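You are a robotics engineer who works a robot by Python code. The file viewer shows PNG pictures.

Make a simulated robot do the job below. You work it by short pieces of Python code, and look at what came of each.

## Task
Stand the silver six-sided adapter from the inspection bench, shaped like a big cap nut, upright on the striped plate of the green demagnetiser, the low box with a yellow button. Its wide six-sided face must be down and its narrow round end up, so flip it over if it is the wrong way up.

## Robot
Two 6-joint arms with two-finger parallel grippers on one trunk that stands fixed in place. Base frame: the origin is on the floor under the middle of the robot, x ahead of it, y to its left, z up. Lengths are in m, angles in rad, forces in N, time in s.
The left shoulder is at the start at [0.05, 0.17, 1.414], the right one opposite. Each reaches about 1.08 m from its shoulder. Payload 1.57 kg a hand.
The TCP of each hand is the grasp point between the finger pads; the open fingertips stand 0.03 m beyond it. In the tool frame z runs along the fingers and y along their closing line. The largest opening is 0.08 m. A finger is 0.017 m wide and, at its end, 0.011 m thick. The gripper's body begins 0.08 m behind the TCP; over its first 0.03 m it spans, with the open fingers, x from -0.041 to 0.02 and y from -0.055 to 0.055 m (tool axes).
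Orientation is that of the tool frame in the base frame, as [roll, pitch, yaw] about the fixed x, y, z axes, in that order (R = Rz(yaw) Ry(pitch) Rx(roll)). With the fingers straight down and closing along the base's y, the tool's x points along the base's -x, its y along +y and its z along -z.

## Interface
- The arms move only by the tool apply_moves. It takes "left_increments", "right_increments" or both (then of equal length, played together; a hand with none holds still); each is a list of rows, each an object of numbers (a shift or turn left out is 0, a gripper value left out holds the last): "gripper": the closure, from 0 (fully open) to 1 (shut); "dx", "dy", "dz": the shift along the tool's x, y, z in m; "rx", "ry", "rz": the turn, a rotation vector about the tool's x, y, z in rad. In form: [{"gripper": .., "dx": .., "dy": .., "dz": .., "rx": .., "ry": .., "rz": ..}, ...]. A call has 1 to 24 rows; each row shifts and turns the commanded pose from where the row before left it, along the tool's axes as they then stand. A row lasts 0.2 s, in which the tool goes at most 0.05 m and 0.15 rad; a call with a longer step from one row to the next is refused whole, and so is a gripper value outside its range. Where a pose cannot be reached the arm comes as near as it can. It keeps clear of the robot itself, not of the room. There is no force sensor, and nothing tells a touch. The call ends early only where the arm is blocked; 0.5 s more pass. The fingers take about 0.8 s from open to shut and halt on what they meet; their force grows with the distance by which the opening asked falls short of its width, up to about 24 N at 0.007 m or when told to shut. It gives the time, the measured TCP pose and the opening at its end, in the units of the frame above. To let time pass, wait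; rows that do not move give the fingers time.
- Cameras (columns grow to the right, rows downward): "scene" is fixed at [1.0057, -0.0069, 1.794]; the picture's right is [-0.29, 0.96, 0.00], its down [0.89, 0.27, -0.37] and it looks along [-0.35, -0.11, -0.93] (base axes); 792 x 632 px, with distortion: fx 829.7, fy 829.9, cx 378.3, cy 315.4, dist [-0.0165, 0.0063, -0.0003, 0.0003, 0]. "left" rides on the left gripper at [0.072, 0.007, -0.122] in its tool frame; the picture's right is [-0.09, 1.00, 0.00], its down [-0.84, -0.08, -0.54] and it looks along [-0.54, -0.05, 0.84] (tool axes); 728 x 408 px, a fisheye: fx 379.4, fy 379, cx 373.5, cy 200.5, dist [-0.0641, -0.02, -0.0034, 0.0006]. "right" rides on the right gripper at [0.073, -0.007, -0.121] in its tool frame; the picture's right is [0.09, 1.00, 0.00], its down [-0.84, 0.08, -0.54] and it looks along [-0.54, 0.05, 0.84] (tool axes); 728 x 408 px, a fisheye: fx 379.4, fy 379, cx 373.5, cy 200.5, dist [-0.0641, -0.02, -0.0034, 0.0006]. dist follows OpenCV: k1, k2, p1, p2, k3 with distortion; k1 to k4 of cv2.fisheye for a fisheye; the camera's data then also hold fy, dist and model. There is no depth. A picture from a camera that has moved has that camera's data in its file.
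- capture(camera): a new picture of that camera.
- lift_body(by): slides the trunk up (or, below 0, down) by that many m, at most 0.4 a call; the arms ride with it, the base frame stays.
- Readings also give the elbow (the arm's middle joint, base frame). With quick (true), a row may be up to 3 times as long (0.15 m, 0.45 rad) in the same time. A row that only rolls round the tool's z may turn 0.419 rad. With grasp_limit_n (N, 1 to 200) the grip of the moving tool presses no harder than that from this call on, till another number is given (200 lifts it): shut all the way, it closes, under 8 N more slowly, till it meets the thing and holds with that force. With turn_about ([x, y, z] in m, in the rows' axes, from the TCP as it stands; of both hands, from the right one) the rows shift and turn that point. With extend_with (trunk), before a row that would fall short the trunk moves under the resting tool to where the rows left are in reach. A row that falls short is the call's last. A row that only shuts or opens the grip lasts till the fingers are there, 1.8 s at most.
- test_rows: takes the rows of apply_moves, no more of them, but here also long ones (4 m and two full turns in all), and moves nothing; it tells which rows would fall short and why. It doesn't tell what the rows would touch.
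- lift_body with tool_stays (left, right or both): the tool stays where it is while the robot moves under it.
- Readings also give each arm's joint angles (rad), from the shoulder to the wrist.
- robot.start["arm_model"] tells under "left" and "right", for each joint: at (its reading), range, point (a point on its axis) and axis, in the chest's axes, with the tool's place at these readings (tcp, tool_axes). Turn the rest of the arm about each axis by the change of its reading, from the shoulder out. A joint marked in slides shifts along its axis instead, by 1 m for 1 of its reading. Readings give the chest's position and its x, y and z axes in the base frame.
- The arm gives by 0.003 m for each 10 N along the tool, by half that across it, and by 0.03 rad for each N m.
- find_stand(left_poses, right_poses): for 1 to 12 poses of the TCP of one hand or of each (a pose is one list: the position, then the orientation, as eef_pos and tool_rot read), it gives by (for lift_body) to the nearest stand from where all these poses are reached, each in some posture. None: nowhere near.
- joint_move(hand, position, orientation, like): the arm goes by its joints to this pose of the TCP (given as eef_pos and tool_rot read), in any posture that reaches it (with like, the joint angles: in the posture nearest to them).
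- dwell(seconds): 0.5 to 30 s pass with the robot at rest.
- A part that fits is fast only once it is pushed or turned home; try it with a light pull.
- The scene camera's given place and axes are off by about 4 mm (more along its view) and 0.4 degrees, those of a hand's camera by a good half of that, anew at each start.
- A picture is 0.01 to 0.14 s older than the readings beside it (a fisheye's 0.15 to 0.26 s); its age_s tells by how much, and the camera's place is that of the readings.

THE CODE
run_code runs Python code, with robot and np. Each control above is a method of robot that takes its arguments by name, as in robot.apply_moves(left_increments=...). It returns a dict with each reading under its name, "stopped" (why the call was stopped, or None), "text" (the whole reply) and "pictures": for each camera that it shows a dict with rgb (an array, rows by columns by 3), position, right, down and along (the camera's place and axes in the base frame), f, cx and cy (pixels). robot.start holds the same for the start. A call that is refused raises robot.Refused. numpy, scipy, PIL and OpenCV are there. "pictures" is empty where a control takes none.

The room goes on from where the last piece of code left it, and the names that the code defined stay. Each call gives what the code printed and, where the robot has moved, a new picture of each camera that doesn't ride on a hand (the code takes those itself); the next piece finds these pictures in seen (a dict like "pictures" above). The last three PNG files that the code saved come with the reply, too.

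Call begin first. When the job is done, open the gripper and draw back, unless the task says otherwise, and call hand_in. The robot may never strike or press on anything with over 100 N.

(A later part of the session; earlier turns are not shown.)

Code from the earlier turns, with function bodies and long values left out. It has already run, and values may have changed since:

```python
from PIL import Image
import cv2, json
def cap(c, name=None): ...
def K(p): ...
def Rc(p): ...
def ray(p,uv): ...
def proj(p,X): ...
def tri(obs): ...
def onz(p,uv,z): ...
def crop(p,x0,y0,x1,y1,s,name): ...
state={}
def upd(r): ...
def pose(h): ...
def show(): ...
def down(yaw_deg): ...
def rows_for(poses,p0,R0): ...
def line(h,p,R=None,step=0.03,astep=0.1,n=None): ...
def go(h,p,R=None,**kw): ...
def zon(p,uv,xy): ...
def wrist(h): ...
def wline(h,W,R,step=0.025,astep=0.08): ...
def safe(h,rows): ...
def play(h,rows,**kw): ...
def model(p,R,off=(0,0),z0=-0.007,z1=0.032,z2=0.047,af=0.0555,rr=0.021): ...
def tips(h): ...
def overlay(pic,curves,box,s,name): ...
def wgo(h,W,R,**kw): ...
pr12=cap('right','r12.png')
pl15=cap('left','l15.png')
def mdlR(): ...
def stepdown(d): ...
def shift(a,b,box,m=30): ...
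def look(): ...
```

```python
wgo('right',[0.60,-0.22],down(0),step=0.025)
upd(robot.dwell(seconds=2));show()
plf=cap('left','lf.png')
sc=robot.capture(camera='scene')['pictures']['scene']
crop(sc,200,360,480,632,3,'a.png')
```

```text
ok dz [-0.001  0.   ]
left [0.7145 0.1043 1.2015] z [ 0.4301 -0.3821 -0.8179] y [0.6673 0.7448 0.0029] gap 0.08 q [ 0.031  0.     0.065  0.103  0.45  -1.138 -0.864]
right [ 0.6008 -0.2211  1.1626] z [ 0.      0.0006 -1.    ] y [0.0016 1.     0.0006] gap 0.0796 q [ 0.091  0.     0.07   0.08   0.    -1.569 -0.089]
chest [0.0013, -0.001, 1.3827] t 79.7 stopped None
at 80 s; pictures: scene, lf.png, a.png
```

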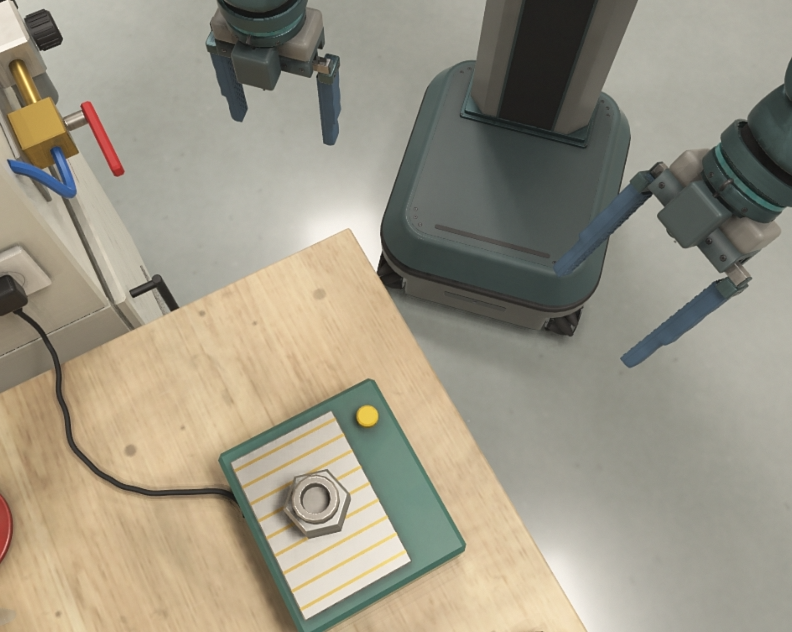

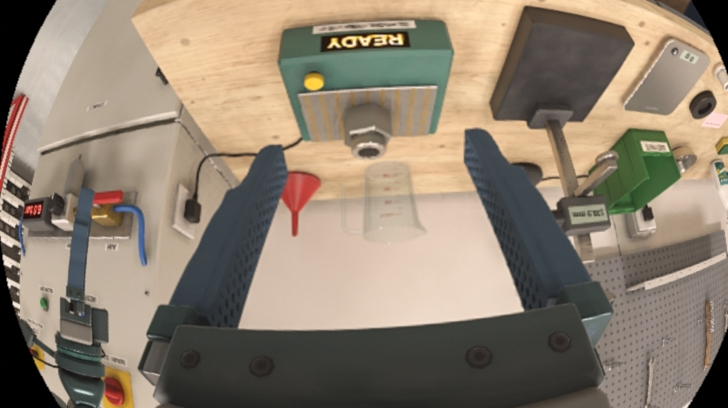

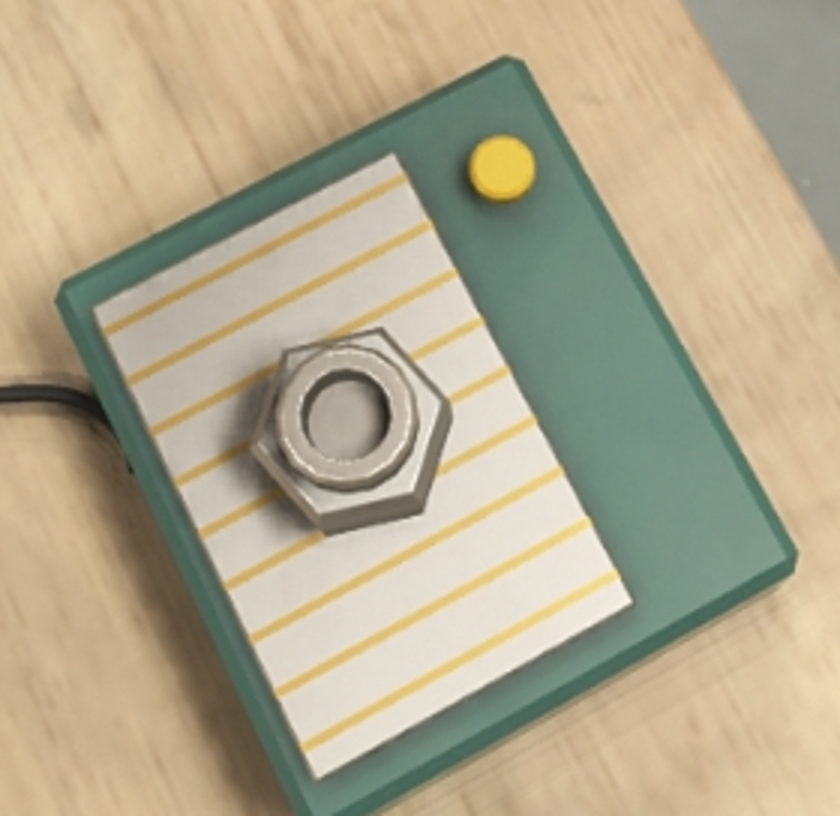

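Request:
hand_in()

```text
Handed in.
```

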